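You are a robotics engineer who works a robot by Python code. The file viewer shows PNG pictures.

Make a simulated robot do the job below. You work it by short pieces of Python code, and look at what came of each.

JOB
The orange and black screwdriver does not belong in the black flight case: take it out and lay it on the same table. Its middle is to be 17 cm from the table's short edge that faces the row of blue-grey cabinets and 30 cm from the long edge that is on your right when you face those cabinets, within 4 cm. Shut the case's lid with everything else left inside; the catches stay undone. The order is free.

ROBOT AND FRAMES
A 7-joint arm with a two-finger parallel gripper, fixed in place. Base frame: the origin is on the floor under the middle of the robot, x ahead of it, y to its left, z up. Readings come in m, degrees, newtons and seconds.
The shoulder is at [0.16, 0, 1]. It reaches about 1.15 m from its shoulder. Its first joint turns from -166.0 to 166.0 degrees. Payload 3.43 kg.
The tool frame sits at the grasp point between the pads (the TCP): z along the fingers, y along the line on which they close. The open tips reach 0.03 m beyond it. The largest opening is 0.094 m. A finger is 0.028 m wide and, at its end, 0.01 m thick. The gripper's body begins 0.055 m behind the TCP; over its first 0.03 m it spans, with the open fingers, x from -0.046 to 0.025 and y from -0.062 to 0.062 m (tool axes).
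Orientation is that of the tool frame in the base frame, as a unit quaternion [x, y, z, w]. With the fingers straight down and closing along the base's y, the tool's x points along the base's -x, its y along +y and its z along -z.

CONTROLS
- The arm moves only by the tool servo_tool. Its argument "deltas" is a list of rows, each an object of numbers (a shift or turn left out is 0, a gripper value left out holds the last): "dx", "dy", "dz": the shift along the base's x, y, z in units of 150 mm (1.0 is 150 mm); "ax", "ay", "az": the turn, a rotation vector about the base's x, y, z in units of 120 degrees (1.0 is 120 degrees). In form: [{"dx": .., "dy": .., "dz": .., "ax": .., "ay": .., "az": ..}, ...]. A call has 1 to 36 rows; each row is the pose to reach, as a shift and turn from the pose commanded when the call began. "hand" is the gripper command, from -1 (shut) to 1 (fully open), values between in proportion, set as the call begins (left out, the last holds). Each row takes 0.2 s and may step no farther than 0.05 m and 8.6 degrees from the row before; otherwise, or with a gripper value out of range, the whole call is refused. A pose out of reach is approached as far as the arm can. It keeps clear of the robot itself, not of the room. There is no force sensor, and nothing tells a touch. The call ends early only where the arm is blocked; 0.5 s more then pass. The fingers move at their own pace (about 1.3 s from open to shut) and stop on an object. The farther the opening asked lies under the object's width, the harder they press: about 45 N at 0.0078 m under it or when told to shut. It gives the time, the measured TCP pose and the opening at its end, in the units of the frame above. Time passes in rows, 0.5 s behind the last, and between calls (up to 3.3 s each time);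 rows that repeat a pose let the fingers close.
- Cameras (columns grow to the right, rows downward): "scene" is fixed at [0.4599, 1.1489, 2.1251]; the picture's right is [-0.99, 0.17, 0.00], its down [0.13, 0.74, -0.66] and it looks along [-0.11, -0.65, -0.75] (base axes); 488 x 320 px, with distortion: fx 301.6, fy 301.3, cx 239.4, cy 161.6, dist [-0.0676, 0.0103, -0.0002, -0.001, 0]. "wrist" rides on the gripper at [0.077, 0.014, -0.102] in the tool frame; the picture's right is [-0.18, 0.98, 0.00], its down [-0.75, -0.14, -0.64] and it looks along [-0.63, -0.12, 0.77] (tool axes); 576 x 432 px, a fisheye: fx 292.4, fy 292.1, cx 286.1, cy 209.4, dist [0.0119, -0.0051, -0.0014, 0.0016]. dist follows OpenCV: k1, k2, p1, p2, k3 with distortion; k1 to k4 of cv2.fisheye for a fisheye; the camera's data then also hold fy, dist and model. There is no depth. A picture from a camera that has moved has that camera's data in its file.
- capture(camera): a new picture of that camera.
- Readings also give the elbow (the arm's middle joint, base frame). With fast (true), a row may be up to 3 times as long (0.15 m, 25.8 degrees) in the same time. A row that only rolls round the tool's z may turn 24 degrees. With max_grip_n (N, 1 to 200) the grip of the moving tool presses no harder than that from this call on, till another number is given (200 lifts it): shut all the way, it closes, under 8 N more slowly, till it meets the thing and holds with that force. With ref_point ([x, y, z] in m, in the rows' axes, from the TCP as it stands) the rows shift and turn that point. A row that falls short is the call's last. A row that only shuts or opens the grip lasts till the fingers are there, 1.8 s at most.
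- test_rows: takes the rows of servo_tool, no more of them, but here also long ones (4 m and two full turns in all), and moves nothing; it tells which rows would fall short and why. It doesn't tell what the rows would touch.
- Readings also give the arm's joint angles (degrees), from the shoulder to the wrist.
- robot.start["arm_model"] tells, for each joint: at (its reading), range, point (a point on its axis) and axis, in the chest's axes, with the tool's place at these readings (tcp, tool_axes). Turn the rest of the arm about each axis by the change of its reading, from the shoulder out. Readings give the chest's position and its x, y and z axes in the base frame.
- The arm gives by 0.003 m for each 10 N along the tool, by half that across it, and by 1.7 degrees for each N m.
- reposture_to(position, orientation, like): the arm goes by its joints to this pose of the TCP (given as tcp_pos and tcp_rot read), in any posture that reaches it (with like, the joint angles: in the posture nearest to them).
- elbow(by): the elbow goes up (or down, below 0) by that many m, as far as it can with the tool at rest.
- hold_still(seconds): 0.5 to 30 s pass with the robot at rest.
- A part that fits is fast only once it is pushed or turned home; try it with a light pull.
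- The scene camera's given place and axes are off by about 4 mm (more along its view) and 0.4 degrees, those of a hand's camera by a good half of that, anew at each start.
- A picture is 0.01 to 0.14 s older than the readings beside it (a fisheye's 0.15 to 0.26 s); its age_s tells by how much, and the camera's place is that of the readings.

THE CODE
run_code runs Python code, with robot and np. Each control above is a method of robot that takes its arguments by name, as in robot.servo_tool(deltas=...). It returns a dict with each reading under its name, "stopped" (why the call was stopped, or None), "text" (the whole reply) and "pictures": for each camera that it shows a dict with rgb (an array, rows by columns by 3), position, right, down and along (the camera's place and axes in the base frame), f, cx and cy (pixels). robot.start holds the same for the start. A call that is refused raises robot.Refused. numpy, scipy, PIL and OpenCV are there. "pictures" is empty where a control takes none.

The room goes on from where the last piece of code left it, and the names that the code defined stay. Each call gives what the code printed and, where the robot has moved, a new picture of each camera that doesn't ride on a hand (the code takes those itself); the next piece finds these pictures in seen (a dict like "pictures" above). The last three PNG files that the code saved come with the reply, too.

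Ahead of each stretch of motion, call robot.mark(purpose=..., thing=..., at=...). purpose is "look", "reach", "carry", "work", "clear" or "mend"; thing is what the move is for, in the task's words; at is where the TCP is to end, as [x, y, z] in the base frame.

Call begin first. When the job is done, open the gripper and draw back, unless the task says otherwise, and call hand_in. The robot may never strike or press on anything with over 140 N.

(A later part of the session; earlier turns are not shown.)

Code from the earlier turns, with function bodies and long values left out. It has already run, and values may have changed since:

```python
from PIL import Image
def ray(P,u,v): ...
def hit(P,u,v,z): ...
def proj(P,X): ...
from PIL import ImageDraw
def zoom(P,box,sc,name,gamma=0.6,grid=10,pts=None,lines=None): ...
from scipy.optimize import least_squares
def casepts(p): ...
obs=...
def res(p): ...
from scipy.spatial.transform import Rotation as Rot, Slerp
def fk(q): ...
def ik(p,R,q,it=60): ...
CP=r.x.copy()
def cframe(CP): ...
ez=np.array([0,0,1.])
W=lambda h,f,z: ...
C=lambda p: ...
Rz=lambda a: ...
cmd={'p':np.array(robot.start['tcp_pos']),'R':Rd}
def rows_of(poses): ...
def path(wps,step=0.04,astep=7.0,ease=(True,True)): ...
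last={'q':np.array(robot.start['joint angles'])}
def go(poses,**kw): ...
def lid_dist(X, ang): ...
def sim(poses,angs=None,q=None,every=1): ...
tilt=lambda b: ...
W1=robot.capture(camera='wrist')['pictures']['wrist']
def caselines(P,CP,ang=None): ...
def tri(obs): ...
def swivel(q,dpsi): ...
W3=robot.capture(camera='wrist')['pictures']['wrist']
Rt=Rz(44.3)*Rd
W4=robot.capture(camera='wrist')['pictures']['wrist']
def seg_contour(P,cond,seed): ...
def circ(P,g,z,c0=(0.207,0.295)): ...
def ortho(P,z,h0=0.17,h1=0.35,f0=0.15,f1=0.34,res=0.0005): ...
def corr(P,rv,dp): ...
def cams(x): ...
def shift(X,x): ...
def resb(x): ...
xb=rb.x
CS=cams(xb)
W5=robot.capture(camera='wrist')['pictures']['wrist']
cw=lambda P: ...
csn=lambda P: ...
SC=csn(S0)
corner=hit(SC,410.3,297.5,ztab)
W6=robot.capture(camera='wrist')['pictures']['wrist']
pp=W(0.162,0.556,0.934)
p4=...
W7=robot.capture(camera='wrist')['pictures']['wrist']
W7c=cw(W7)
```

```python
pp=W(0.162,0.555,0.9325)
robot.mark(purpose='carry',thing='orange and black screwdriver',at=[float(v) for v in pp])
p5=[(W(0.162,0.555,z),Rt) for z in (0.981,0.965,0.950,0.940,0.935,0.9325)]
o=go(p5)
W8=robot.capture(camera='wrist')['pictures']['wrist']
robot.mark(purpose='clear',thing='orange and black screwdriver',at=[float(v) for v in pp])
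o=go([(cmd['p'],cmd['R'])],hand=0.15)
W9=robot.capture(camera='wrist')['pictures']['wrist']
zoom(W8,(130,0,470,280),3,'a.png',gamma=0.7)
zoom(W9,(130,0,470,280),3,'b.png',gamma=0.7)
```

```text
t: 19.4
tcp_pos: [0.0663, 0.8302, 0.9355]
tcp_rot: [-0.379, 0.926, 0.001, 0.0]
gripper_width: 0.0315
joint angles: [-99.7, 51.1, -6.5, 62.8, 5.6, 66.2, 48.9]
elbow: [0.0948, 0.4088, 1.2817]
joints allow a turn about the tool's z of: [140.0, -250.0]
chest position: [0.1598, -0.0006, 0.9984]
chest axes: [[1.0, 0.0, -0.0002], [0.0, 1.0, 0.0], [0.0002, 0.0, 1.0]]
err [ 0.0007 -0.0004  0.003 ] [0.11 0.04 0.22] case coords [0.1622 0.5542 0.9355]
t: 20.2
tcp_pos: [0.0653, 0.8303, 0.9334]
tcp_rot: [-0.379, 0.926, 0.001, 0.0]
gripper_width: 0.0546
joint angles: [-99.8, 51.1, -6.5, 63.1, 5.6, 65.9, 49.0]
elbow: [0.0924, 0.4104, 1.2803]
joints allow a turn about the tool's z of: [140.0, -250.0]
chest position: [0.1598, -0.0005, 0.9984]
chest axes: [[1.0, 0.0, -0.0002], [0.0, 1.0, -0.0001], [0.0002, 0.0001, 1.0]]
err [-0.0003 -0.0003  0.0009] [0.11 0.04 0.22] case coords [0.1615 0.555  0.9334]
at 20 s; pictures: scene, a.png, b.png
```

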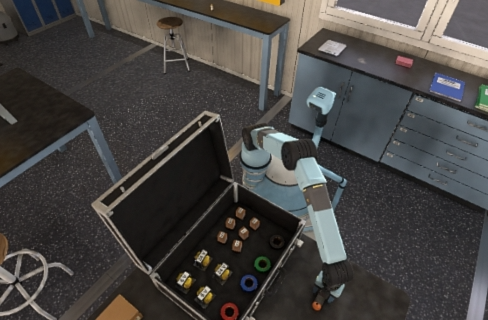

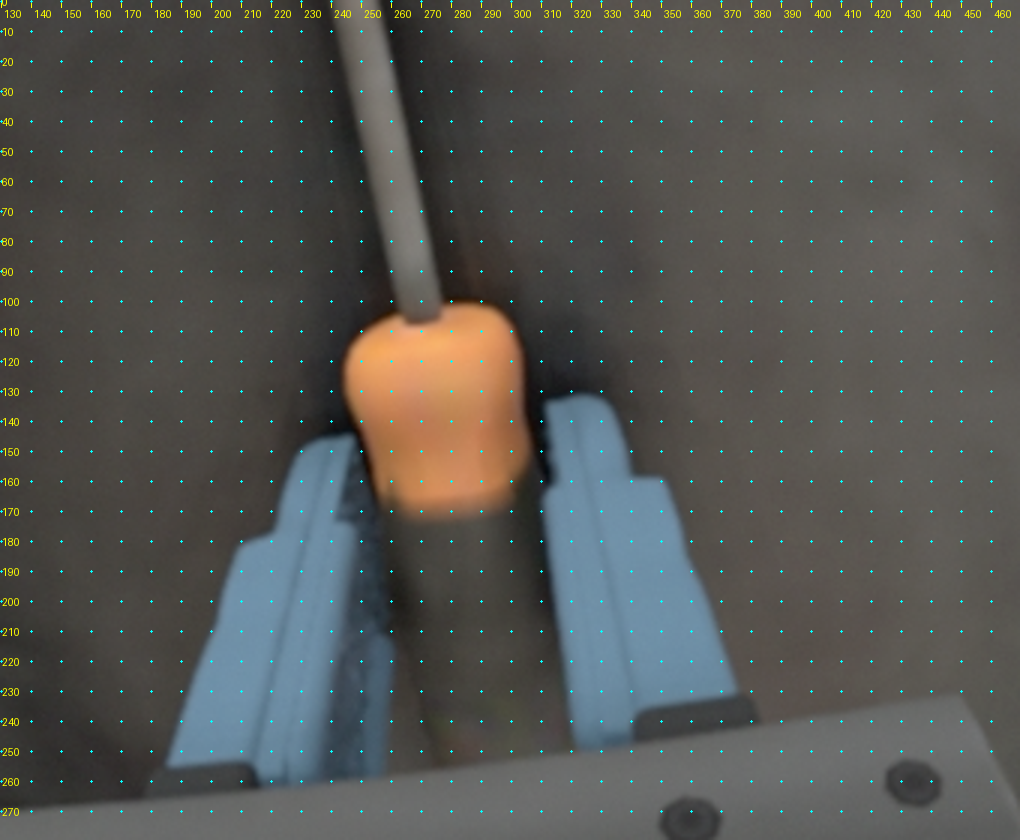

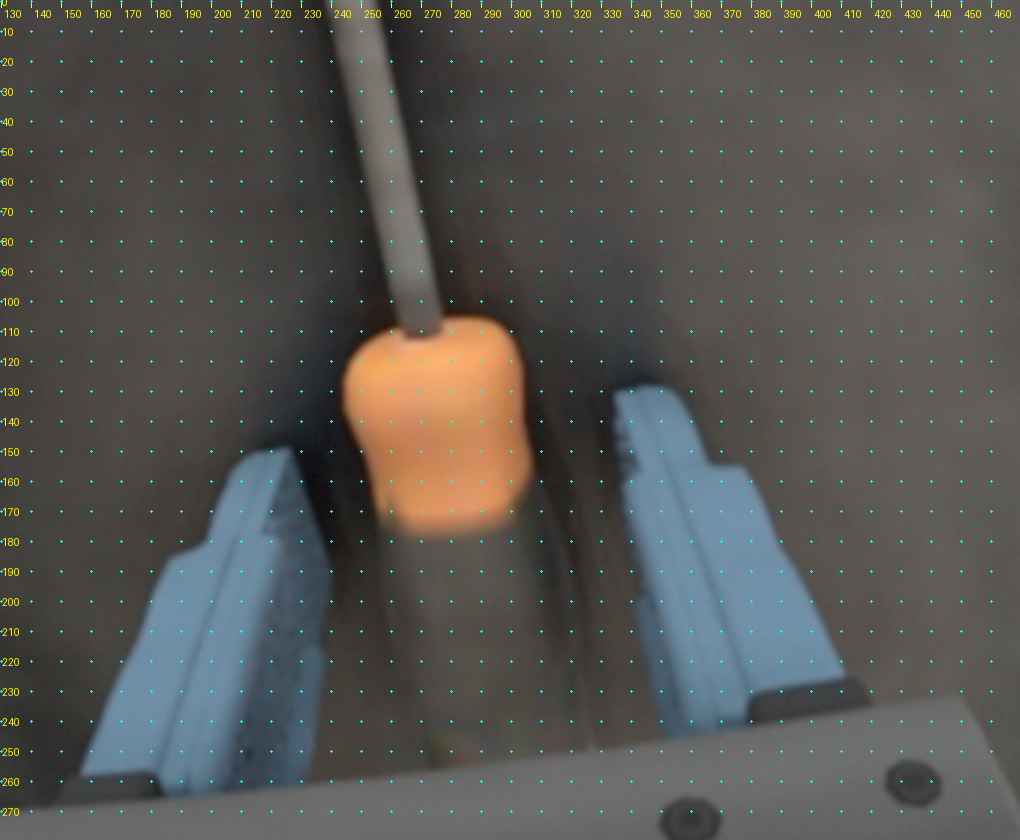

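```python
zt=0.90
def res2(p):
    c=casepts(p); R=[(proj(SC,c[k])[0]-obs[k])/0.6 for k in obs]
    # W1: lid's front edges and the case's rim, as points on lines
    def line(P,a,b,uvs,s):
        n=np.cross(c[a]-P['position'],c[b]-P['position']); n/=np.linalg.norm(n)
        return np.array([ray(P,*uv)@n*292/s for uv in uvs])
    R.append(line(CS['W1'],'lA2','lB2',[(0,83),(30,125),(70,175),(116,222)],1.5))
    R.append(line(CS['W1'],'lA','lB',[(25,9),(60,72),(100,133),(147,195),(206,261)],1.5))
    R.append(line(CS['W1'],'fA','fB',[(448.5,0),(445,45),(439,80),(429,135)],1.0))
    R.append(line(CS['W1'],'hB','fB',[(300,156.5),(340,151),(372,147),(415,141.5)],1.0))
    R.append(line(CS['W1'],'hA','hB',[(238.5,0),(255,66),(266,105),(280,152)],1.0))
    return np.concatenate(R)
r2=least_squares(res2,CP,loss='soft_l1'); CP2=r2.x; print(CP2,np.degrees(CP2[[2,7]]),r2.fun.round(1))
for k,v in casepts(CP2).items(): print(k,C(v))
S9=robot.capture(camera='scene')['pictures']['scene']
zoom(S9,(80,100,320,320),5,'a.png',gamma=0.7,grid=0,lines=caselines(csn(S9),CP2))
zoom(W1,(0,0,460,280),3,'b.png',gamma=0.7,grid=0,lines=caselines(CS['W1'],CP2))
zoom(W3,(0,0,576,330),2,'c.png',gamma=0.6,grid=0,lines=caselines(CS['W3'],CP2))
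```

```text
[0.3341 0.317  0.7841 0.5308 0.3615 0.1434 0.0752 1.7416] [44.9232 99.7881] [-0.2 -0.1  0.5  1.1  0.1  0.2 -0.6 -0.1  1.2  0.9  0.3  0.3 -1.1 -0.5
  0.6  0.4  0.8 -0.7 -1.3 -0.9  0.2  0.  -0.7 -0.1  0.4  0.6 -0.3 -0.4
 -1.1 -0.1 -0.2 -0.4 -0.   0.2 -0.2 -0.3  1.3  1.  -0.2]
hA [-0.011   0.0019  1.0434]
hB [0.5198 0.0015 1.0434]
fA [-0.0107  0.3634  1.0434]
fB [0.52   0.3629 1.0434]
bB [0.5198 0.0015 0.9   ]
lA [-0.0111 -0.0596  1.3996]
lA2 [-0.0111 -0.1337  1.3868]
lB [ 0.5197 -0.06    1.3996]
lB2 [ 0.5197 -0.1341  1.3868]
lhB [ 0.5197 -0.0726  1.0306]
lhA [-0.0111 -0.0722  1.0306]
bfA [-0.0107  0.3634  0.9   ]
at 20 s; pictures: a.png, b.png, c.png
```

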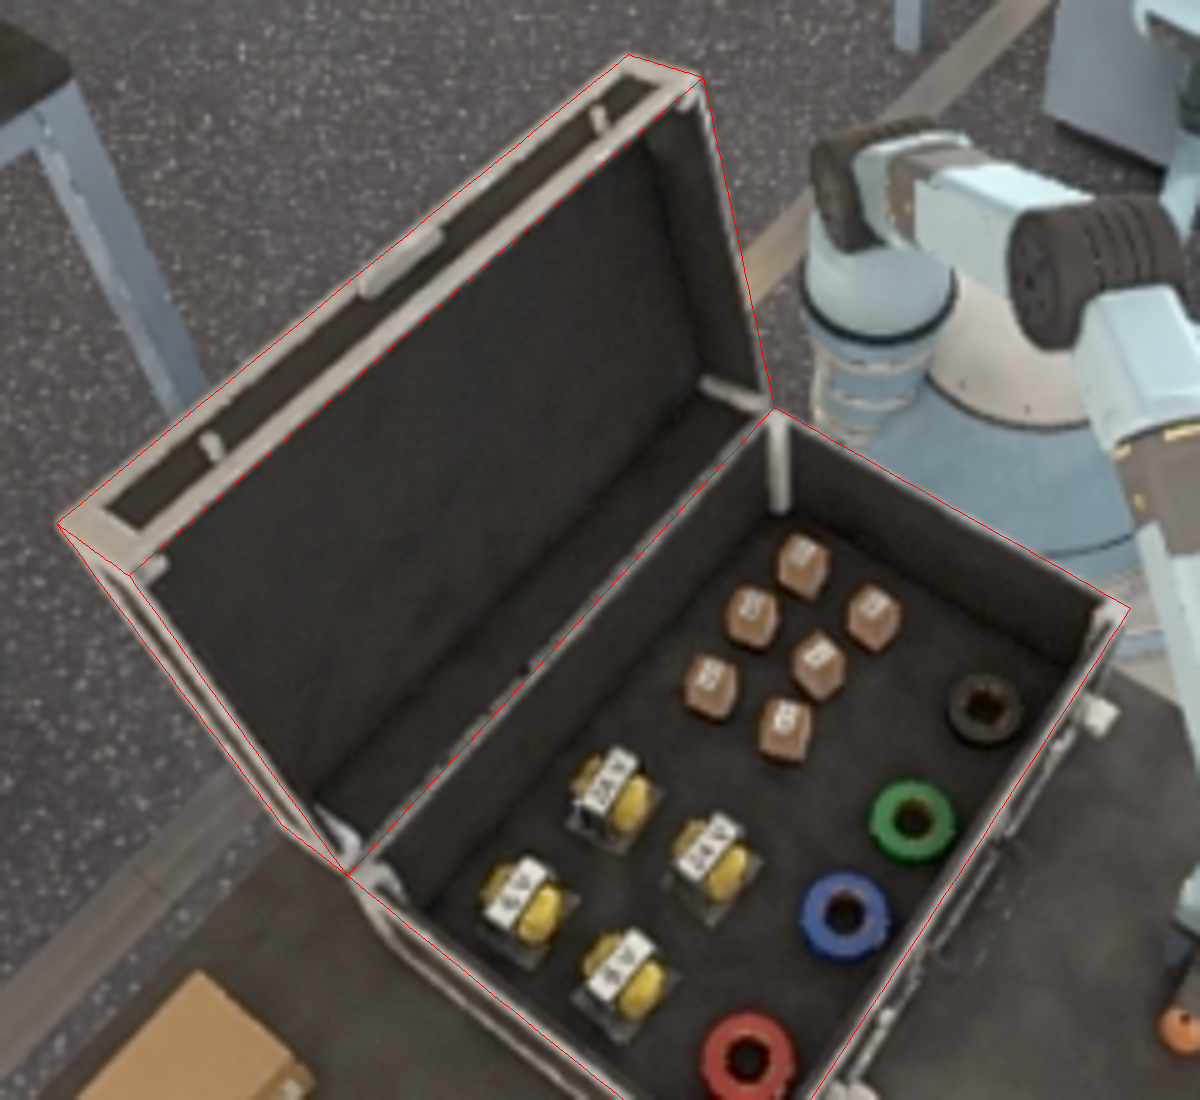

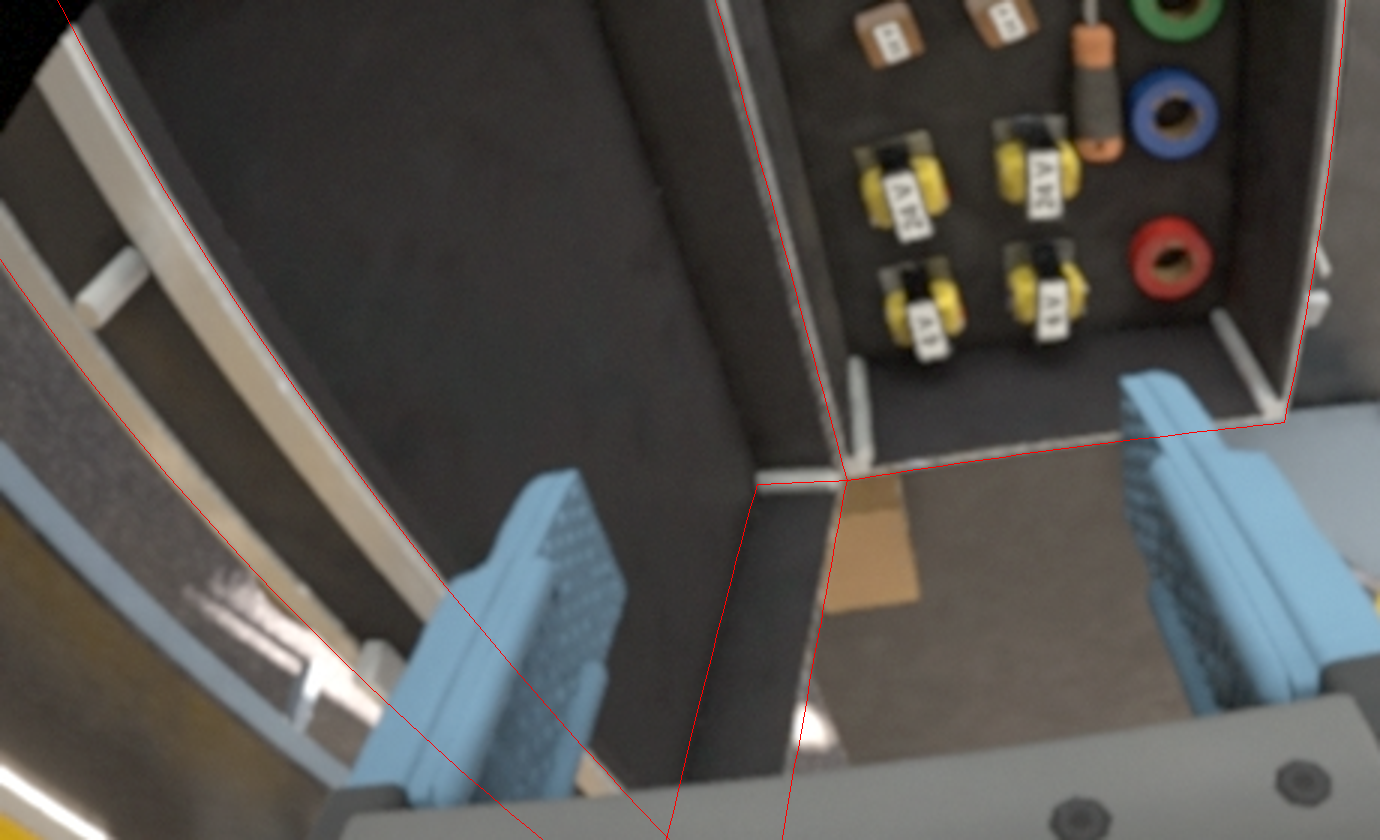

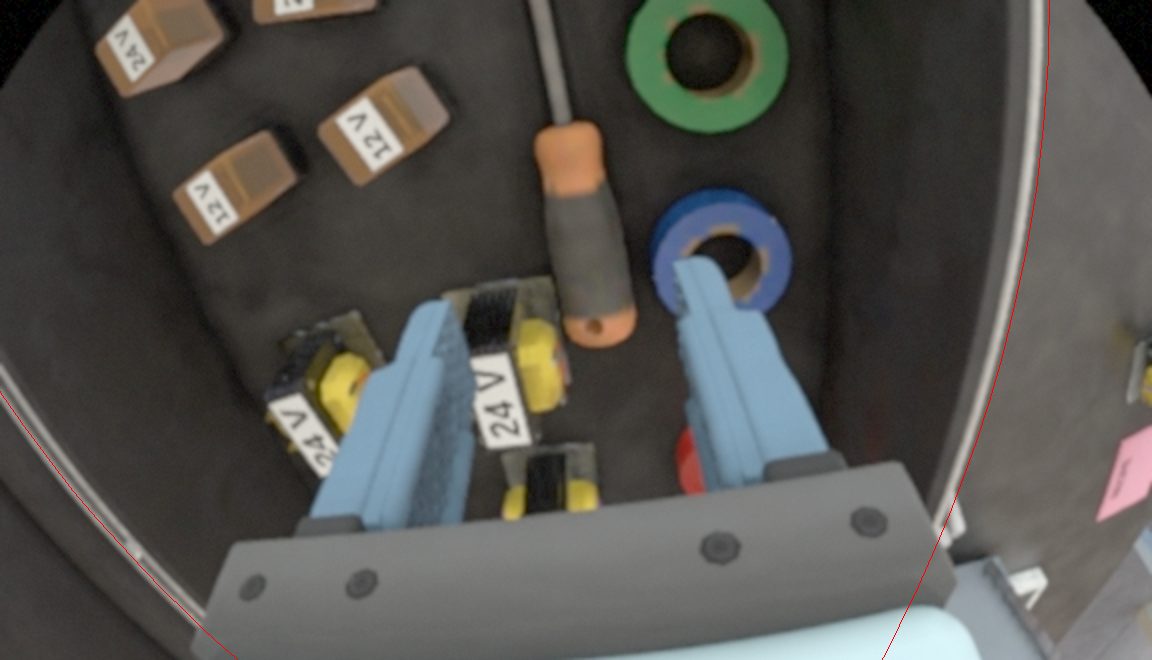

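```python
CP=CP2.copy(); CP[:2]+=xb[12:14]; CP[5]+=0.001
O,eh,ef=cframe(CP); zh=zt+CP[5]; th0=CP[7]
uvec=lambda t: np.cos(t)*ef+np.sin(t)*ez
nvec=lambda t: -np.sin(t)*ef+np.cos(t)*ez
Lw=lambda h,u,n,t: O+zh*ez+h*eh+u*uvec(t)+n*nvec(t)
Lc=lambda X,t=None: np.array([(X-O)@eh,(X-O-zh*ez)@uvec(th0 if t is None else t),(X-O-zh*ez)@nvec(th0 if t is None else t)])
def hitplane(P,uv,p0,nn):
    d=ray(P,*uv); return P['position']+d*((p0-P['position'])@nn)/(d@nn)
sh=np.array([xb[12],xb[13],0])
for uv in [(121,213),(128.5,213),(135,220.5)]: print('tab base W1',Lc(hitplane(CS['W1'],uv,Lw(0,CP[4]-0.002,0,th0)-sh,uvec(th0))+sh))
for uv in [(117,226),(123.5,227.5)]: print('tab top W1',Lc(hitplane(CS['W1'],uv,Lw(0.233,0,0,th0)-sh,eh)+sh))
for uv in [(168.3,147.5),(153,159.5)]: print('tab base S',Lc(hitplane(SC,uv,Lw(0,CP[4]-0.002,0,th0)-sh,uvec(th0))+sh))
def Rtool(t,b):
    b=np.radians(b); z=-uvec(t)*np.cos(b)+eh*np.sin(b); y=-nvec(t); return Rot.from_matrix(np.stack([np.cross(y,z),y,z],1))
def tabpose(t,b,gap=0.002,h=0.262,n=0.047,u0=None):
    R=Rtool(t,b); u0=CP[4] if u0 is None else u0
    return Lw(h,u0+gap,n,t)-R.apply([0.014,0,0.03]),R
def quiet(poses,q,angs=None):
    out=[]
    for i,(p,R) in enumerate(poses):
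        q,e=ik(p,R.as_matrix(),q); x,Rx,P,A=fk(q); ang=th0 if angs is None else angs[i]
        link=lambda a,b:[a+(b-a)*t for t in np.linspace(0,1,12)]
        out.append(np.r_[q,e,lid_dist(link(P[1],P[3])+link(P[3],P[4])+link(P[4],P[5]),ang).min(),C(P[3])])
    return q,np.array(out)
for b in (20,30,35,40,45):
    pa=path([(W(0.172,0.553,1.03),Rt),(W(0.17,0.42,1.25),tilt(10)*Rt),(W(0.18,0.12,1.46),tilt(b*0.8)*Rt),tabpose(th0,b,gap=0.07),tabpose(th0,b)])
    q,oa=quiet(pa,last['q'])
    angs=np.linspace(th0,0,21); q,ob=quiet([tabpose(t,b) for t in angs],q,angs)
    print('beta',b,'approach maxerr %.3f mind %.3f'%(oa[:,7].max(),oa[:,8].min()))
    print(np.c_[np.degrees(angs),ob][::4].round(2))
```

```text
tab base W1 [0.2296 0.3595 0.0556]
tab base W1 [0.2295 0.3595 0.0449]
tab base W1 [0.2426 0.3595 0.0459]
tab top W1 [0.233  0.3725 0.057 ]
tab top W1 [0.233  0.3738 0.047 ]
tab base S [0.2299 0.3595 0.0479]
tab base S [0.299  0.3595 0.0509]
beta 20 approach maxerr 0.000 mind 0.177
[[  99.79  -62.43    9.96  -27.65   69.3    16.95   83.3    -6.53    0.
     0.18   -0.22   -0.09    1.48]
 [  79.83  -78.8    13.45  -24.07   62.46   -7.8    87.26    8.6     0.
     0.16   -0.21   -0.03    1.48]
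 [  59.87  -91.97   23.11  -23.38   56.3   -26.12   94.93   16.46    0.
     0.13   -0.18    0.05    1.44]
 [  39.92 -100.74   35.97  -25.12   51.81  -38.57  101.53   18.75    0.
     0.11   -0.15    0.15    1.38]
 [  19.96 -105.95   49.62  -27.72   50.    -47.78  105.83   18.96    0.
     0.09   -0.13    0.24    1.29]
 [   0.   -108.84   62.86  -30.47   51.37  -55.31  108.24   19.33    0.
     0.08   -0.13    0.3     1.19]]
beta 30 approach maxerr 0.000 mind 0.183
[[  99.79  -68.9     4.39  -31.38   77.75   15.08   69.72   -5.71    0.
     0.18   -0.27   -0.09    1.49]
 [  79.83  -83.11    7.7   -24.74   71.65  -13.08   74.32   12.2     0.
     0.17   -0.25   -0.05    1.49]
 [  59.87  -94.95   17.27  -22.07   66.34  -32.54   83.2    21.2     0.
     0.15   -0.22    0.03    1.46]
 [  39.92 -103.26   30.03  -22.69   62.6   -45.06   90.75   23.99    0.
     0.13   -0.19    0.13    1.41]
 [  19.96 -108.29   43.73  -24.61   61.12  -53.94   95.87   24.39    0.
     0.11   -0.17    0.22    1.33]
 [   0.   -111.04   57.25  -26.91   62.21  -61.11   99.15   24.61    0.
     0.1    -0.15    0.29    1.24]]
beta 35 approach maxerr 0.000 mind 0.182
[[  99.79  -72.62    1.64  -33.39   81.85   13.56   62.76   -4.82    0.
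     0.18   -0.29   -0.1     1.5 ]
 [  79.83  -84.99    5.    -24.83   76.04  -16.34   68.03   14.58    0.
     0.17   -0.27   -0.06    1.49]
 [  59.87  -95.92   14.57  -21.11   71.04  -36.28   77.7    23.97    0.
     0.15   -0.23    0.01    1.47]
 [  39.92 -103.94   27.28  -21.19   67.56  -48.83   85.84   26.81    0.
     0.13   -0.2     0.11    1.42]
 [  19.96 -108.91   40.96  -22.83   66.19  -57.58   91.42   27.15    0.
     0.11   -0.18    0.21    1.35]
 [   0.   -111.63   54.55  -25.     67.18  -64.58   95.11   27.22    0.
     0.1    -0.16    0.28    1.26]]
beta 40 approach maxerr 0.000 mind 0.178
[[  99.79  -76.72   -1.11  -35.52   85.85   11.42   55.7    -3.44    0.
     0.18   -0.31   -0.11    1.5 ]
 [  79.83  -86.53    2.44  -24.66   80.3   -20.1    61.89   17.41    0.
     0.17   -0.29   -0.08    1.5 ]
 [  59.87  -96.41   12.01  -19.84   75.57  -40.41   72.45   27.07    0.
     0.15   -0.25   -0.      1.48]
 [  39.92 -104.14   24.65  -19.37   72.29  -52.99   81.27   29.84    0.
     0.13   -0.21    0.1     1.44]
 [  19.96 -109.07   38.29  -20.76   71.01  -61.64   87.34   30.03    0.
     0.11   -0.19    0.2     1.37]
 [   0.   -111.8    51.89  -22.84   71.92  -68.5    91.46   29.86    0.
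     0.1    -0.17    0.27    1.28]]
beta 45 approach maxerr 0.000 mind 0.171
[[  99.79  -81.24   -3.88  -37.8    89.76    8.36   48.56   -1.29    0.
     0.17   -0.33   -0.12    1.5 ]
 [  79.83  -87.54    0.04  -24.11   84.44  -24.41   55.9    20.8     0.
     0.16   -0.31   -0.09    1.5 ]
 [  59.87  -96.28    9.61  -18.14   79.93  -44.98   67.44   30.54    0.
     0.14   -0.26   -0.02    1.48]
 [  39.92 -103.73   22.14  -17.1    76.84  -57.58   77.04   33.11    0.
     0.13   -0.22    0.08    1.45]
 [  19.96 -108.67   35.69  -18.26   75.61  -66.16   83.69   33.04    0.
     0.11   -0.19    0.18    1.38]
 [   0.   -111.46   49.26  -20.29   76.46  -72.9    88.26   32.57    0.
     0.1    -0.17    0.26    1.29]]
at 20 s; pictures: none, as the robot has not moved
```

```python
b=30
TP=np.array([[x,y,0.03] for x in(-0.014,0.014) for y in(-0.04,0.04)]+[[x,y,-0.055] for x in(-0.046,0.025) for y in(-0.062,0.062)]+[[0.10,y,-0.09] for y in(-0.02,0.05)])
pre=tabpose(th0,b,gap=0.05,h=0.258,n=0.051)
print(C(pre[0]))
p6=path([(W(0.172,0.552,1.02),Rt),(W(0.172,0.46,1.20),tilt(6)*Rt),(W(0.19,0.20,1.42),tilt(20)*Rt),(W(0.235,0.0,1.495),Slerp([0,1],Rot.concatenate([tilt(25)*Rt,pre[1]]))(0.6)),pre],step=0.043)
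q,oa=quiet(p6,last['q'])
for (p,R),row in zip(p6,oa): print(C(p).round(3),row[:7].round(0),row[7:9].round(3),'tool',lid_dist(p+R.apply(TP),th0).min().round(3))
print(robot.test_rows(deltas=rows_of(p6))['text'])
```

```text
[ 0.2551 -0.1258  1.4737]
[0.172 0.552 0.947] [-100.   51.   -7.   62.    6.   67.   49.] [0.    0.234] tool 0.491
[0.172 0.552 0.975] [-100.   50.   -7.   60.    5.   70.   49.] [0.    0.235] tool 0.49
[0.172 0.552 1.018] [-100.   48.   -7.   57.    5.   75.   49.] [0.    0.235] tool 0.49
[0.172 0.545 1.061] [-100.   46.   -7.   56.    4.   77.   50.] [0.    0.237] tool 0.488
[0.172 0.528 1.1  ] [-100.   43.   -8.   57.    4.   79.   49.] [0.    0.239] tool 0.478
[0.172 0.506 1.137] [-99.  40.  -9.  58.   3.  80.  48.] [0.    0.239] tool 0.463
[0.172 0.481 1.172] [-99.  36.  -9.  60.   2.  81.  47.] [0.    0.239] tool 0.444
[0.172 0.456 1.206] [-99.  33. -10.  61.   1.  82.  46.] [0.   0.24] tool 0.424
[0.173 0.428 1.239] [-98.  30. -11.  63.  -0.  82.  45.] [0.    0.241] tool 0.403
[0.174 0.399 1.271] [-98.  26. -11.  64.  -2.  83.  44.] [0.    0.242] tool 0.38
[0.175 0.368 1.3  ] [-97.  23. -12.  65.  -3.  84.  42.] [0.   0.24] tool 0.354
[0.177 0.336 1.328] [-96.  20. -13.  66.  -4.  84.  40.] [0.    0.237] tool 0.327
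[0.179 0.302 1.355] [-95.  18. -13.  67.  -5.  84.  38.] [0.    0.234] tool 0.298
[0.182 0.267 1.38 ] [-93.  15. -14.  67.  -6.  84.  36.] [0.    0.232] tool 0.267
[0.186 0.231 1.403] [-92.  13. -15.  68.  -7.  84.  33.] [0.    0.231] tool 0.235
[0.191 0.194 1.423] [-90.  11. -16.  68.  -7.  84.  30.] [0.    0.229] tool 0.204
[0.198 0.157 1.443] [-87.   9. -17.  68.  -6.  84.  26.] [0.    0.225] tool 0.176
[0.207 0.119 1.462] [-85.   8. -19.  67.  -4.  83.  23.] [0.    0.222] tool 0.145
[0.217 0.081 1.479] [-82.   7. -20.  66.  -2.  83.  18.] [0.    0.219] tool 0.113
[0.226 0.041 1.49 ] [-78.   6. -22.  65.   1.  82.  14.] [0.    0.217] tool 0.084
[ 0.235 -0.001  1.495] [-75.   6. -24.  66.   4.  80.   9.] [0.    0.215] tool 0.062
[ 0.243 -0.043  1.493] [-71.   6. -25.  67.   8.  79.   4.] [0.    0.212] tool 0.056
[ 0.249 -0.085  1.486] [-68.   6. -27.  68.  12.  78.  -1.] [0.   0.21] tool 0.056
[ 0.253 -0.112  1.478] [-65.   6. -29.  69.  15.  77.  -4.] [0.    0.208] tool 0.052
[ 0.255 -0.126  1.474] [-64.   6. -29.  70.  16.  77.  -6.] [0.    0.206] tool 0.05
every row is in reach
at 20 s; pictures: scene
```

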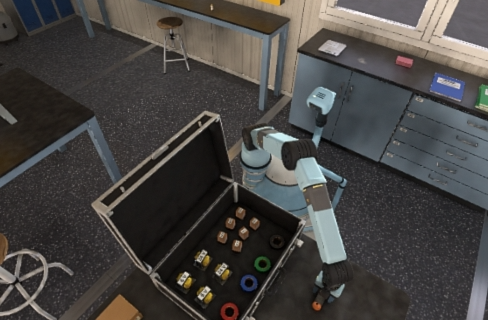

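```python
robot.mark(purpose='reach',thing="lift tab of the flight case's lid",at=[float(v) for v in tabpose(th0,b,h=0.258,n=0.051)[0]])
o=go(p6)
WA=robot.capture(camera='wrist')['pictures']['wrist']; WAc=cw(WA)
def tablines(P,t,h0=0.230,h1=0.299,n0=0.045,n1=0.056,u0=0.3595,u1=0.373):
    L=[]
    for u in (u0,u1): L.append(proj(P,[Lw(h,u,n,t) for h,n in [(h0,n0),(h1,n0),(h1,n1),(h0,n1),(h0,n0)]]))
    return L
zoom(WA,(100,0,480,280),3,'a.png',gamma=0.8,grid=10,lines=caselines(WAc,CP)+tablines(WAc,th0))
zoom(WA,(220,60,340,200),8,'b.png',gamma=0.9,grid=10)
```

```text
t: 25.6
tcp_pos: [0.6034, 0.4084, 1.4715]
tcp_rot: [-0.347, 0.898, 0.176, 0.207]
gripper_width: 0.0546
joint angles: [-65.2, 5.8, -30.2, 69.7, 16.3, 76.6, -6.2]
elbow: [0.2156, 0.0694, 1.4925]
joints allow a turn about the tool's z of: [180.0, -160.0]
chest position: [0.16, -0.0005, 0.9984]
chest axes: [[1.0, 0.0, -0.0005], [0.0, 1.0, -0.0001], [0.0005, 0.0001, 1.0]]
err [-0.0001 -0.0015 -0.0022] [ 0.15  0.04 -0.01] case coords [ 0.254  -0.1268  1.4715]
at 26 s; pictures: scene, a.png, b.png
```

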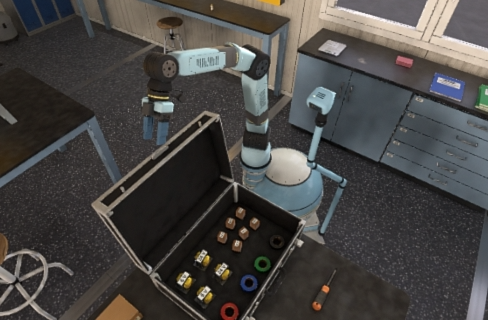

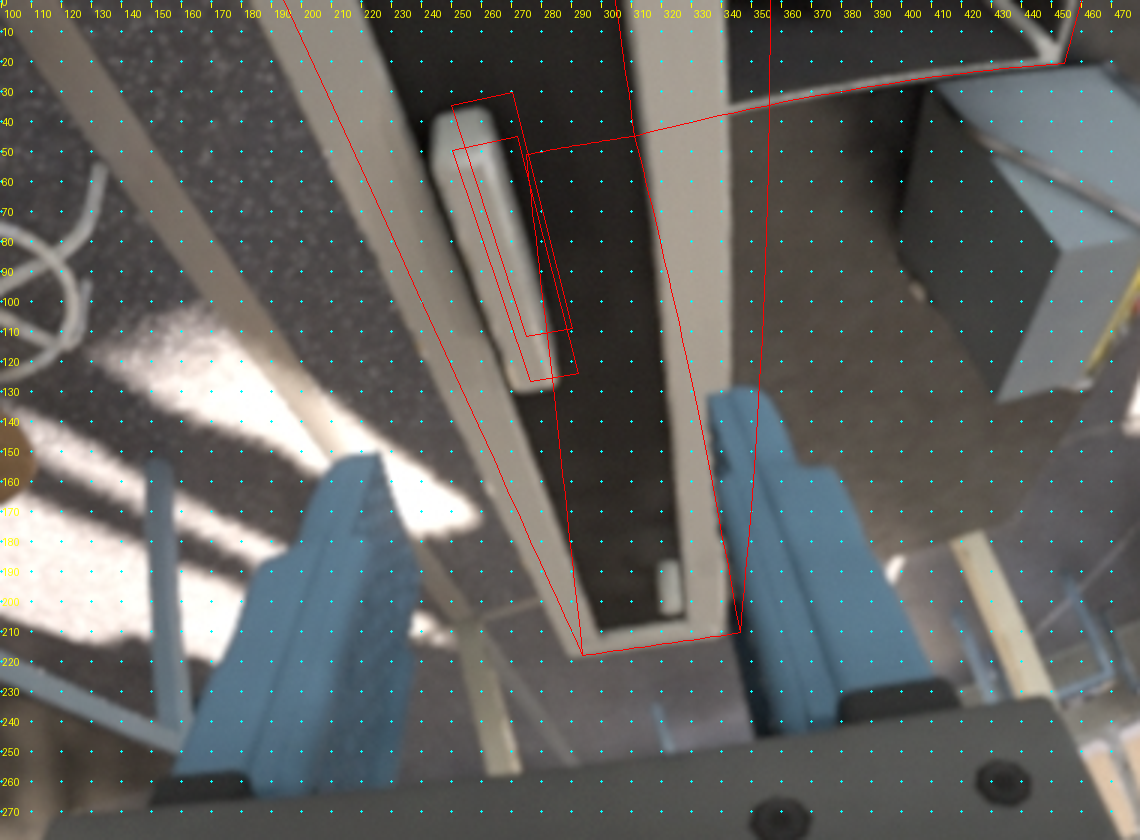

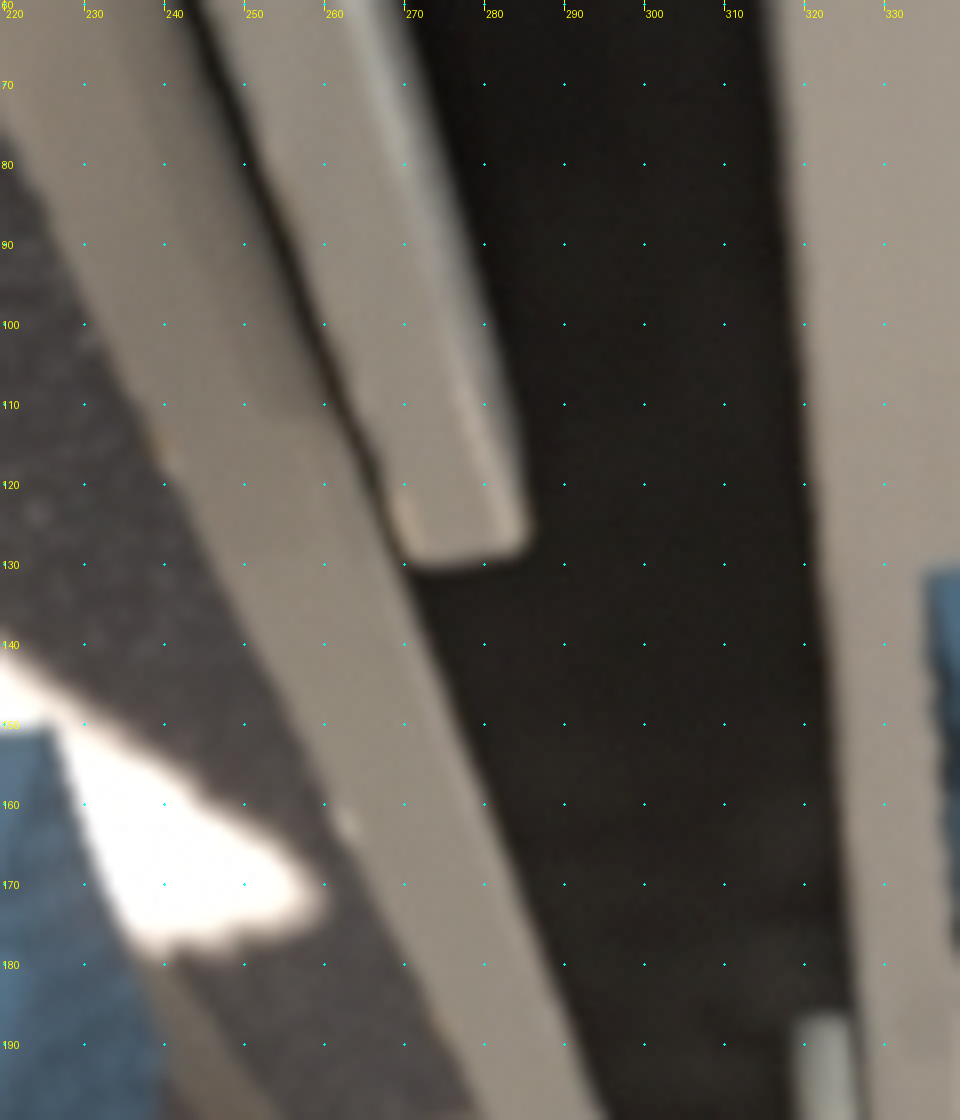

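```python
SA=robot.capture(camera='scene')['pictures']['scene']; SAc=csn(SA)
Rm=Rot.from_quat(o['tcp_rot']).as_matrix(); pm=np.array(o['tcp_pos'])
zoom(SA,(135,115,185,170),20,'a.png',gamma=0.8,grid=5,pts=[proj(SAc,pm+Rm@np.array([xx,yy,0.03]))[0] for xx in (-0.014,0.014) for yy in (-0.0273,0.0273,0.0373,-0.0373)],lines=tablines(SAc,th0,n0=0.049,n1=0.060))
zoom(WA,(225,15,305,85),13,'b.png',gamma=1.0,grid=5)
zoom(WA,(275,170,355,230),13,'c.png',gamma=1.0,grid=5)
for u in (0.355,0.358,0.3615,0.365):
    print(u,[Lc(hitplane(WAc,uv,Lw(0,u,0,th0),uvec(th0))).round(4)[[0,2]].tolist() for uv in [(187,0),(232,100),(262,163),(290,218),(342.5,0),(342.5,100),(343,210)]])
```

```text
0.355 [[0.2011, 0.0806], [0.2827, 0.0825], [0.3752, 0.0833], [0.5474, 0.0825], [0.2203, 0.0055], [0.3032, 0.007], [0.5457, 0.0032]]
0.358 [[0.1998, 0.0796], [0.2796, 0.0814], [0.3701, 0.0823], [0.5386, 0.0814], [0.2185, 0.0062], [0.2996, 0.0076], [0.5369, 0.0039]]
0.3615 [[0.1982, 0.0784], [0.2759, 0.0802], [0.3641, 0.081], [0.5282, 0.0802], [0.2165, 0.0069], [0.2954, 0.0083], [0.5266, 0.0047]]
0.365 [[0.1966, 0.0773], [0.2723, 0.079], [0.3581, 0.0798], [0.5179, 0.079], [0.2144, 0.0076], [0.2913, 0.009], [0.5163, 0.0055]]
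at 26 s; pictures: a.png, b.png, c.png
```

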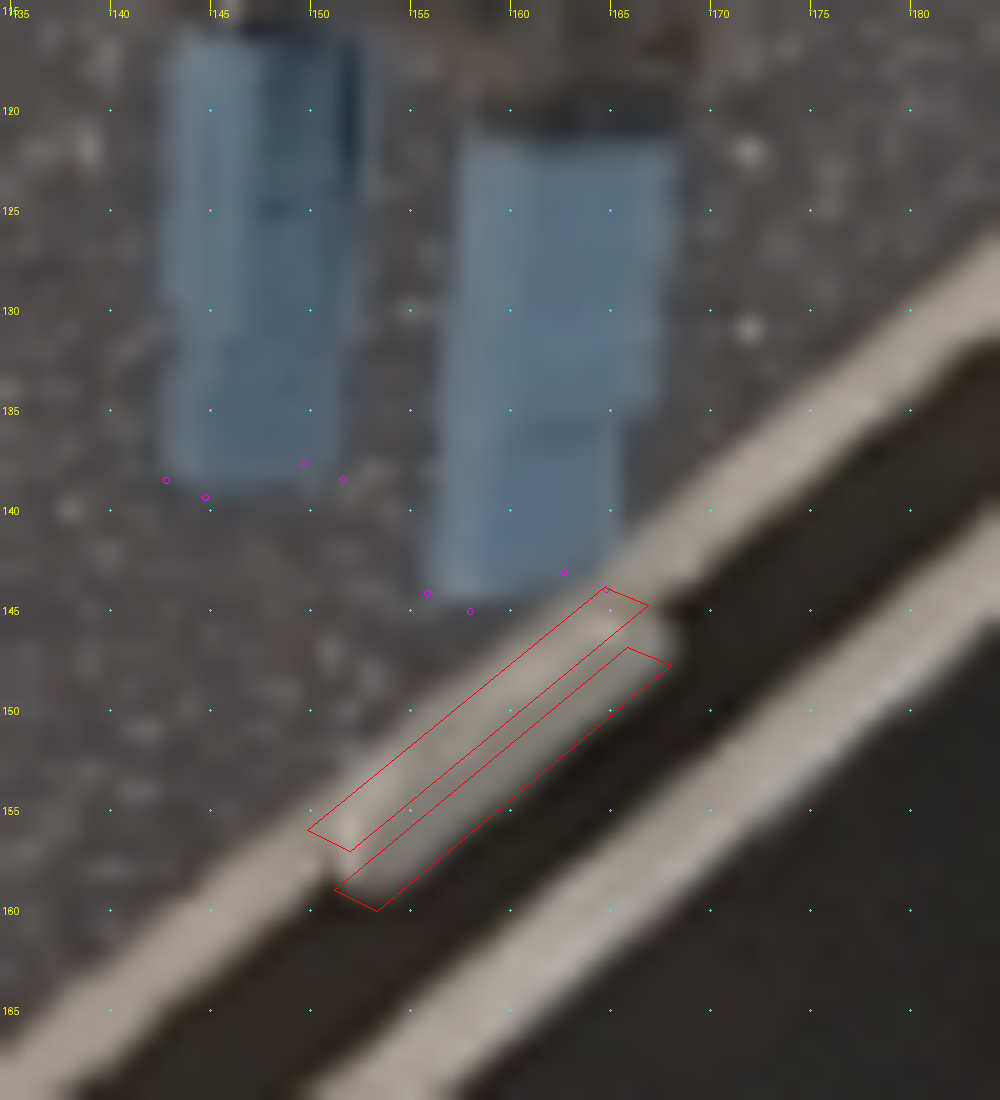

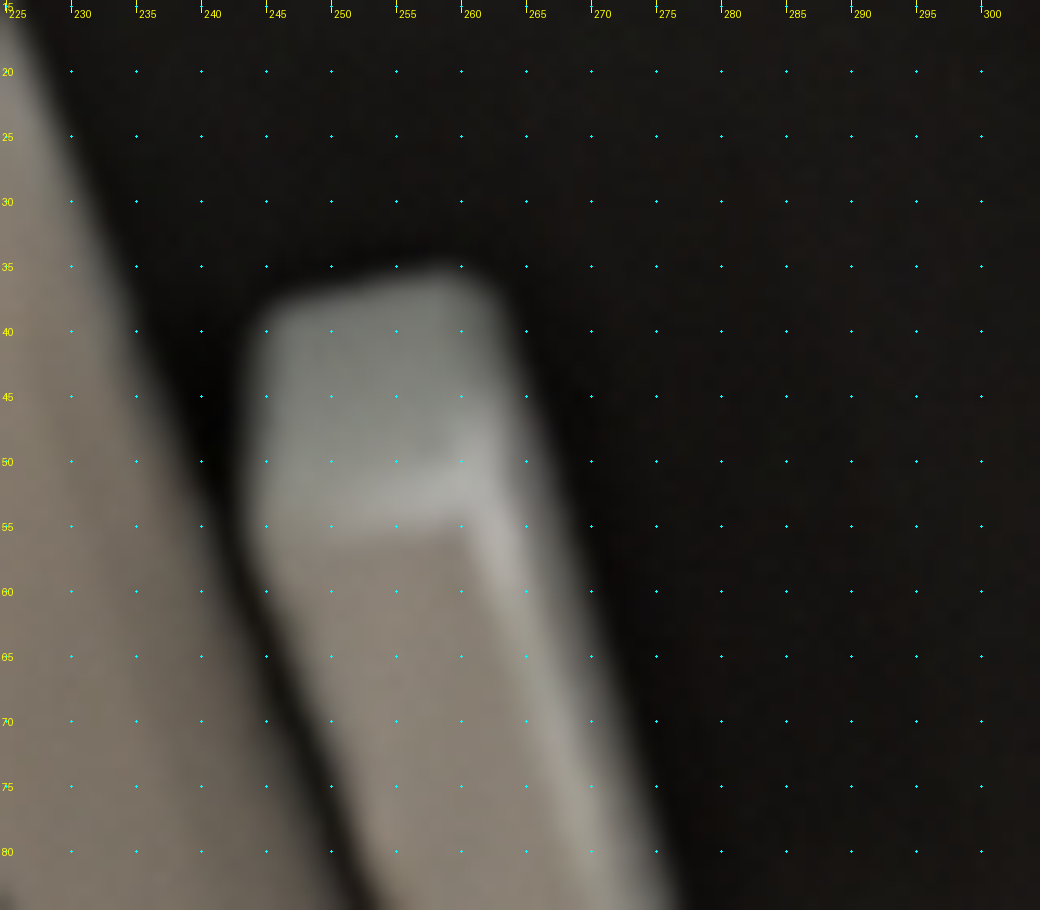

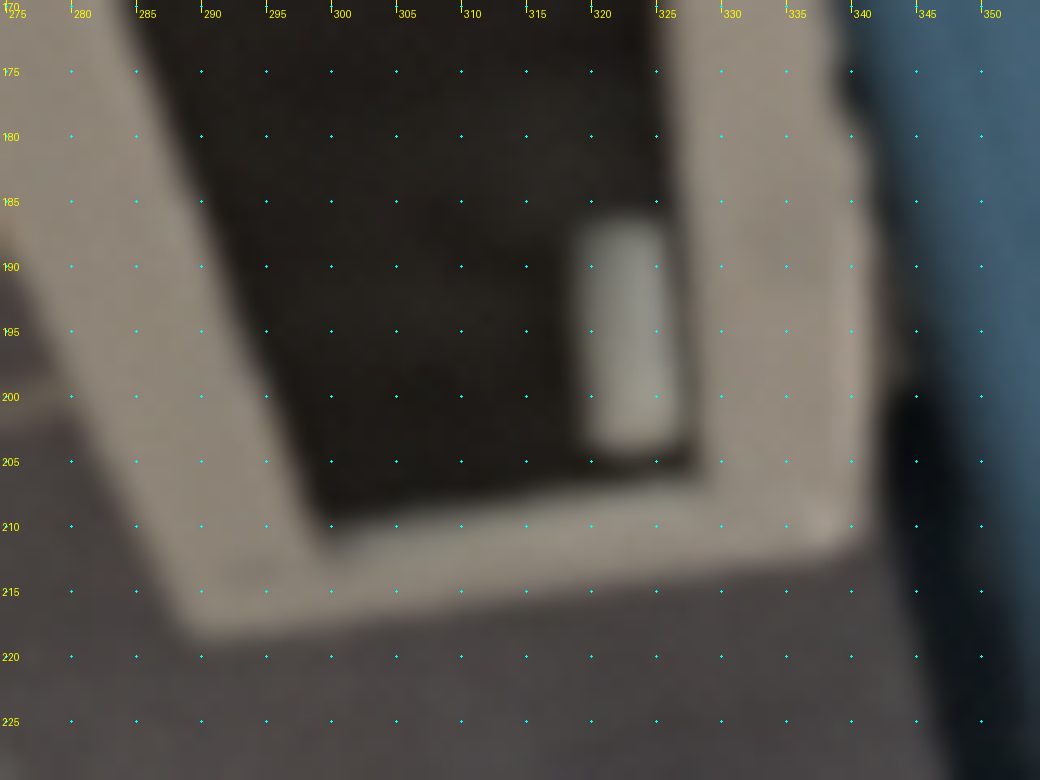

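```python
from scipy.ndimage import map_coordinates
def profile(P,f0,z0,hs,span=0.025,n=201):
    c=C(P['position']); d=np.array([f0-c[1],z0-c[2]]); d/=np.linalg.norm(d); pn=np.array([-d[1],d[0]])
    ts=np.linspace(-span,span,n); g=P['rgb'].astype(float).mean(2); out=[]
    for h in hs:
        X=np.array([W(h,f0+t*pn[0],z0+t*pn[1]) for t in ts]); uv=proj(P,X)
        if uv[:,0].min()<0 or uv[:,1].min()<0 or uv[:,0].max()>g.shape[1]-1 or uv[:,1].max()>g.shape[0]-1: continue
        out.append(map_coordinates(g,[uv[:,1],uv[:,0]],order=1))
    return c[1:],pn,ts,(np.median(out,0) if out else None),len(out)
views={'W3':CS['W3'],'W4':CS['W4'],'W5':cw(W5),'W1':CS['W1'],'S':SAc,'W7':W7c}
img=Image.new('RGB',(1300,900),'white'); D=ImageDraw.Draw(img)
for col,(nm,f0,z0) in enumerate([('hinge',0.0,zh),('front',0.36,zh)]):
    for rowi,(k,P) in enumerate(views.items()):
        hs=np.linspace(0.2,0.3,15) if k in('W3','W4','W5') else np.linspace(0.15,0.4,30)
        if nm=='hinge' and k in('W3','W4'): hs=np.linspace(0.26,0.36,15)
        c,pn,ts,pr,n=profile(P,f0,z0,hs)
        if pr is None: continue
        x0=col*650+20; y0=rowi*150+135
        D.line([(x0+(t+0.025)*12000,y0-v*0.55) for t,v in zip(ts,pr)],fill='blue'); D.text((x0,y0-125),f'{nm} {k} cam {c.round(3)} pn {pn.round(2)} n={n}',fill='black')
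        for t in np.arange(-0.025,0.026,0.005): D.line([(x0+(t+0.025)*12000,y0),(x0+(t+0.025)*12000,y0-5)],fill='black'); D.text((x0+(t+0.025)*12000-5,y0+1),'%d'%round(t*1000),fill='black')
img.save('a.png')
for k,(a,c_) in {'tabbase':((168.5,147.5),(264,35.5)),'tabfar':((151.8,156),(285.5,128.5)),'lB2':((90.5,204),(288.5,219)),'lB':((105.5,214.5),(341,212)),'pinB':((121,186.5),(323,203))}.items():
    X,e=tri([(SAc,a),(WAc,c_)]); print(k,Lc(X),e)
print('tab', [Lc(hitplane(WAc,uv,Lw(0,0.3595,0,th0),uvec(th0))) for uv in [(244,38.5),(263.5,35)]],[Lc(hitplane(WAc,uv,Lw(0,0.375,0,th0),uvec(th0))) for uv in [(243,55),(264,52),(269.5,131),(286,128.5)]])
Image.fromarray((255*(np.concatenate([W4['rgb'],W5['rgb']],1)/255.)**0.6).astype(np.uint8)).save('b.png')
```

```text
tabbase [0.23   0.3617 0.0478] [[-0.4, -0.1], [1.4, -1.9]]
tabfar [0.2979 0.3765 0.0498] [[-0.0, -0.0], [0.1, -0.1]]
lB2 [0.5296 0.3608 0.0815] [[-0.5, -0.4], [0.7, -1.1]]
lB [0.5292 0.3609 0.0057] [[-0.9, -0.5], [1.2, -1.7]]
pinB [0.4412 0.3784 0.0312] [[-0.3, -0.2], [0.5, -0.7]]
tab [array([0.2316, 0.3595, 0.0597]), array([0.2322, 0.3595, 0.0492])] [array([0.2308, 0.375 , 0.06  ]), array([0.2319, 0.375 , 0.0496]), array([0.2997, 0.375 , 0.0611]), array([0.3002, 0.375 , 0.0498])]
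at 26 s; pictures: a.png, b.png
```

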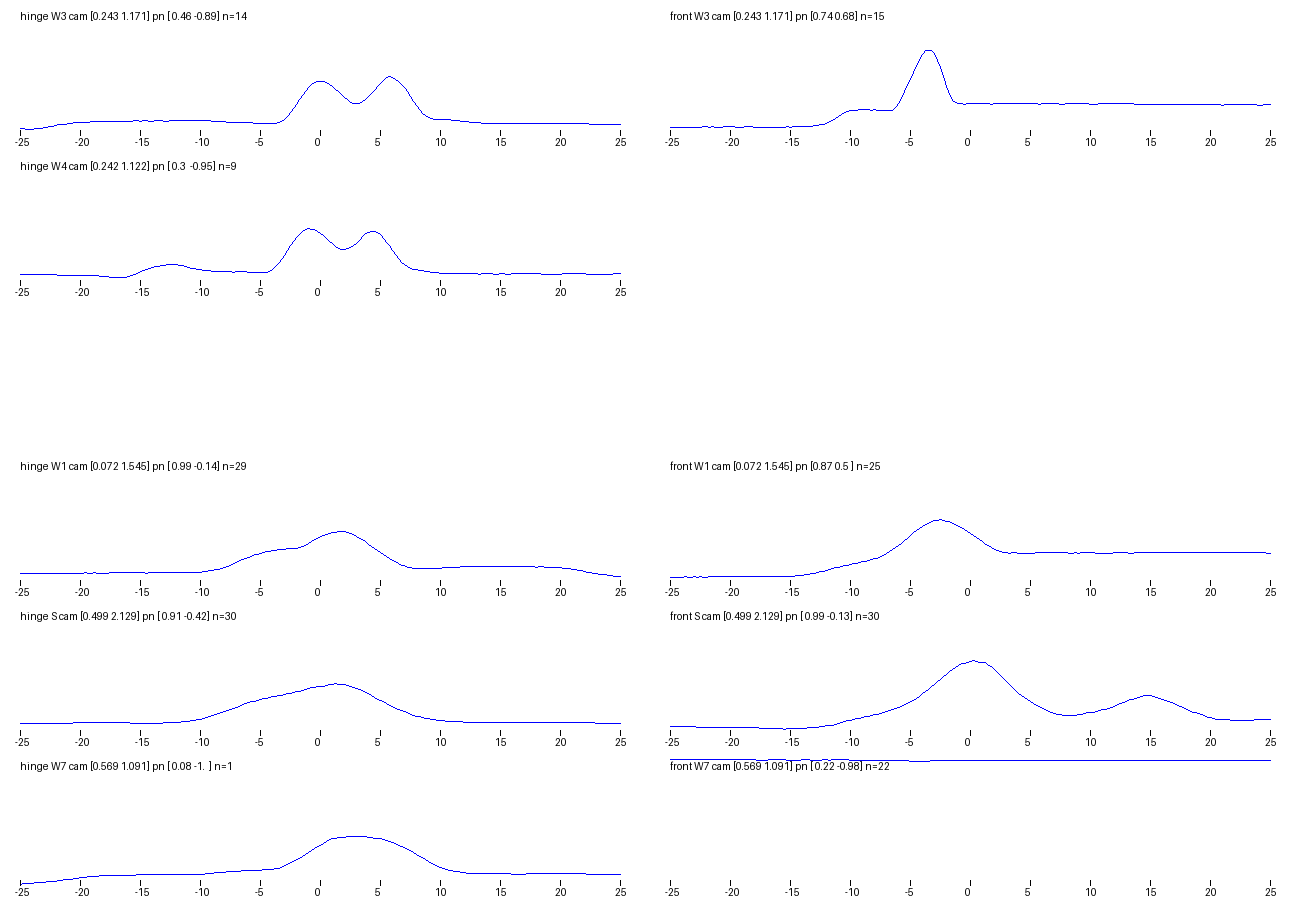

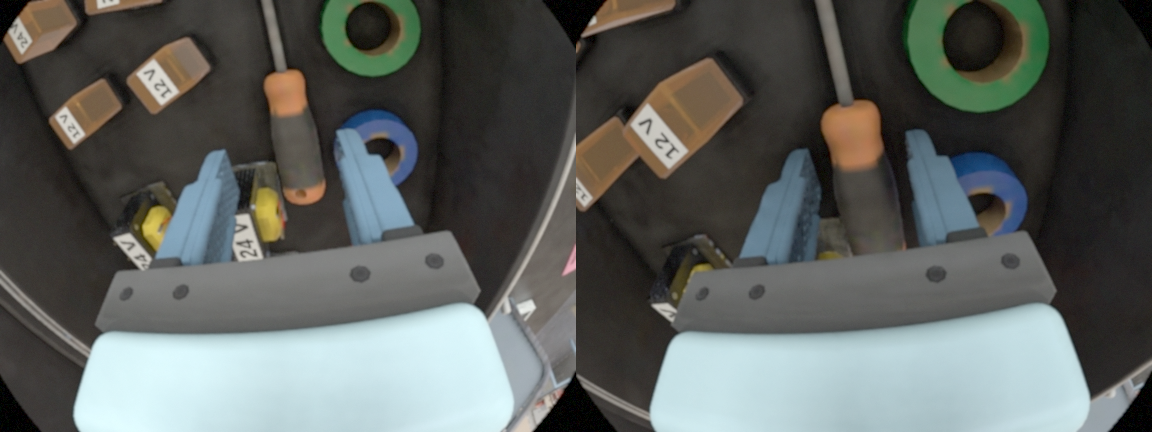

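```python
HA=W(0,-0.002,zh-0.004)
gp=tabpose(th0,b,gap=0.003,h=0.258,n=0.0548)
pz=[tabpose(th0,b,gap=g_,h=0.258,n=n_) for g_,n_ in [(0.044,0.052),(0.033,0.0537),(0.021,0.0548),(0.012,0.0548),(0.006,0.0548),(0.003,0.0548)]]
o=go(pz,hand=-0.3)
WB=robot.capture(camera='wrist')['pictures']['wrist']; WBc=cw(WB)
Rm=Rot.from_quat(o['tcp_rot']).as_matrix(); pm=np.array(o['tcp_pos']); print('tip corner',Lc(pm+Rm@np.array([0.014,0,0.03])))
zoom(WB,(170,30,400,260),5,'a.png',gamma=0.8,grid=10,lines=tablines(WBc,th0,0.2315,0.300,0.0495,0.060,0.3595,0.375))
```

```text
t: 27.2
tcp_pos: [0.601, 0.4119, 1.4271]
tcp_rot: [-0.346, 0.898, 0.176, 0.207]
gripper_width: 0.033
joint angles: [-65.9, 3.8, -28.8, 78.1, 14.9, 69.8, -6.2]
elbow: [0.2107, 0.0551, 1.4931]
joints allow a turn about the tool's z of: [180.0, -160.0]
chest position: [0.16, -0.0006, 0.9984]
chest axes: [[1.0, 0.0, -0.0004], [0.0, 1.0, 0.0], [0.0004, 0.0, 1.0]]
err [ 0.0005 -0.001   0.0003] [ 0.17  0.06 -0.11] case coords [ 0.2548 -0.1227  1.4271]
tip corner [0.2577 0.365  0.0557]
at 27 s; pictures: scene, a.png
```

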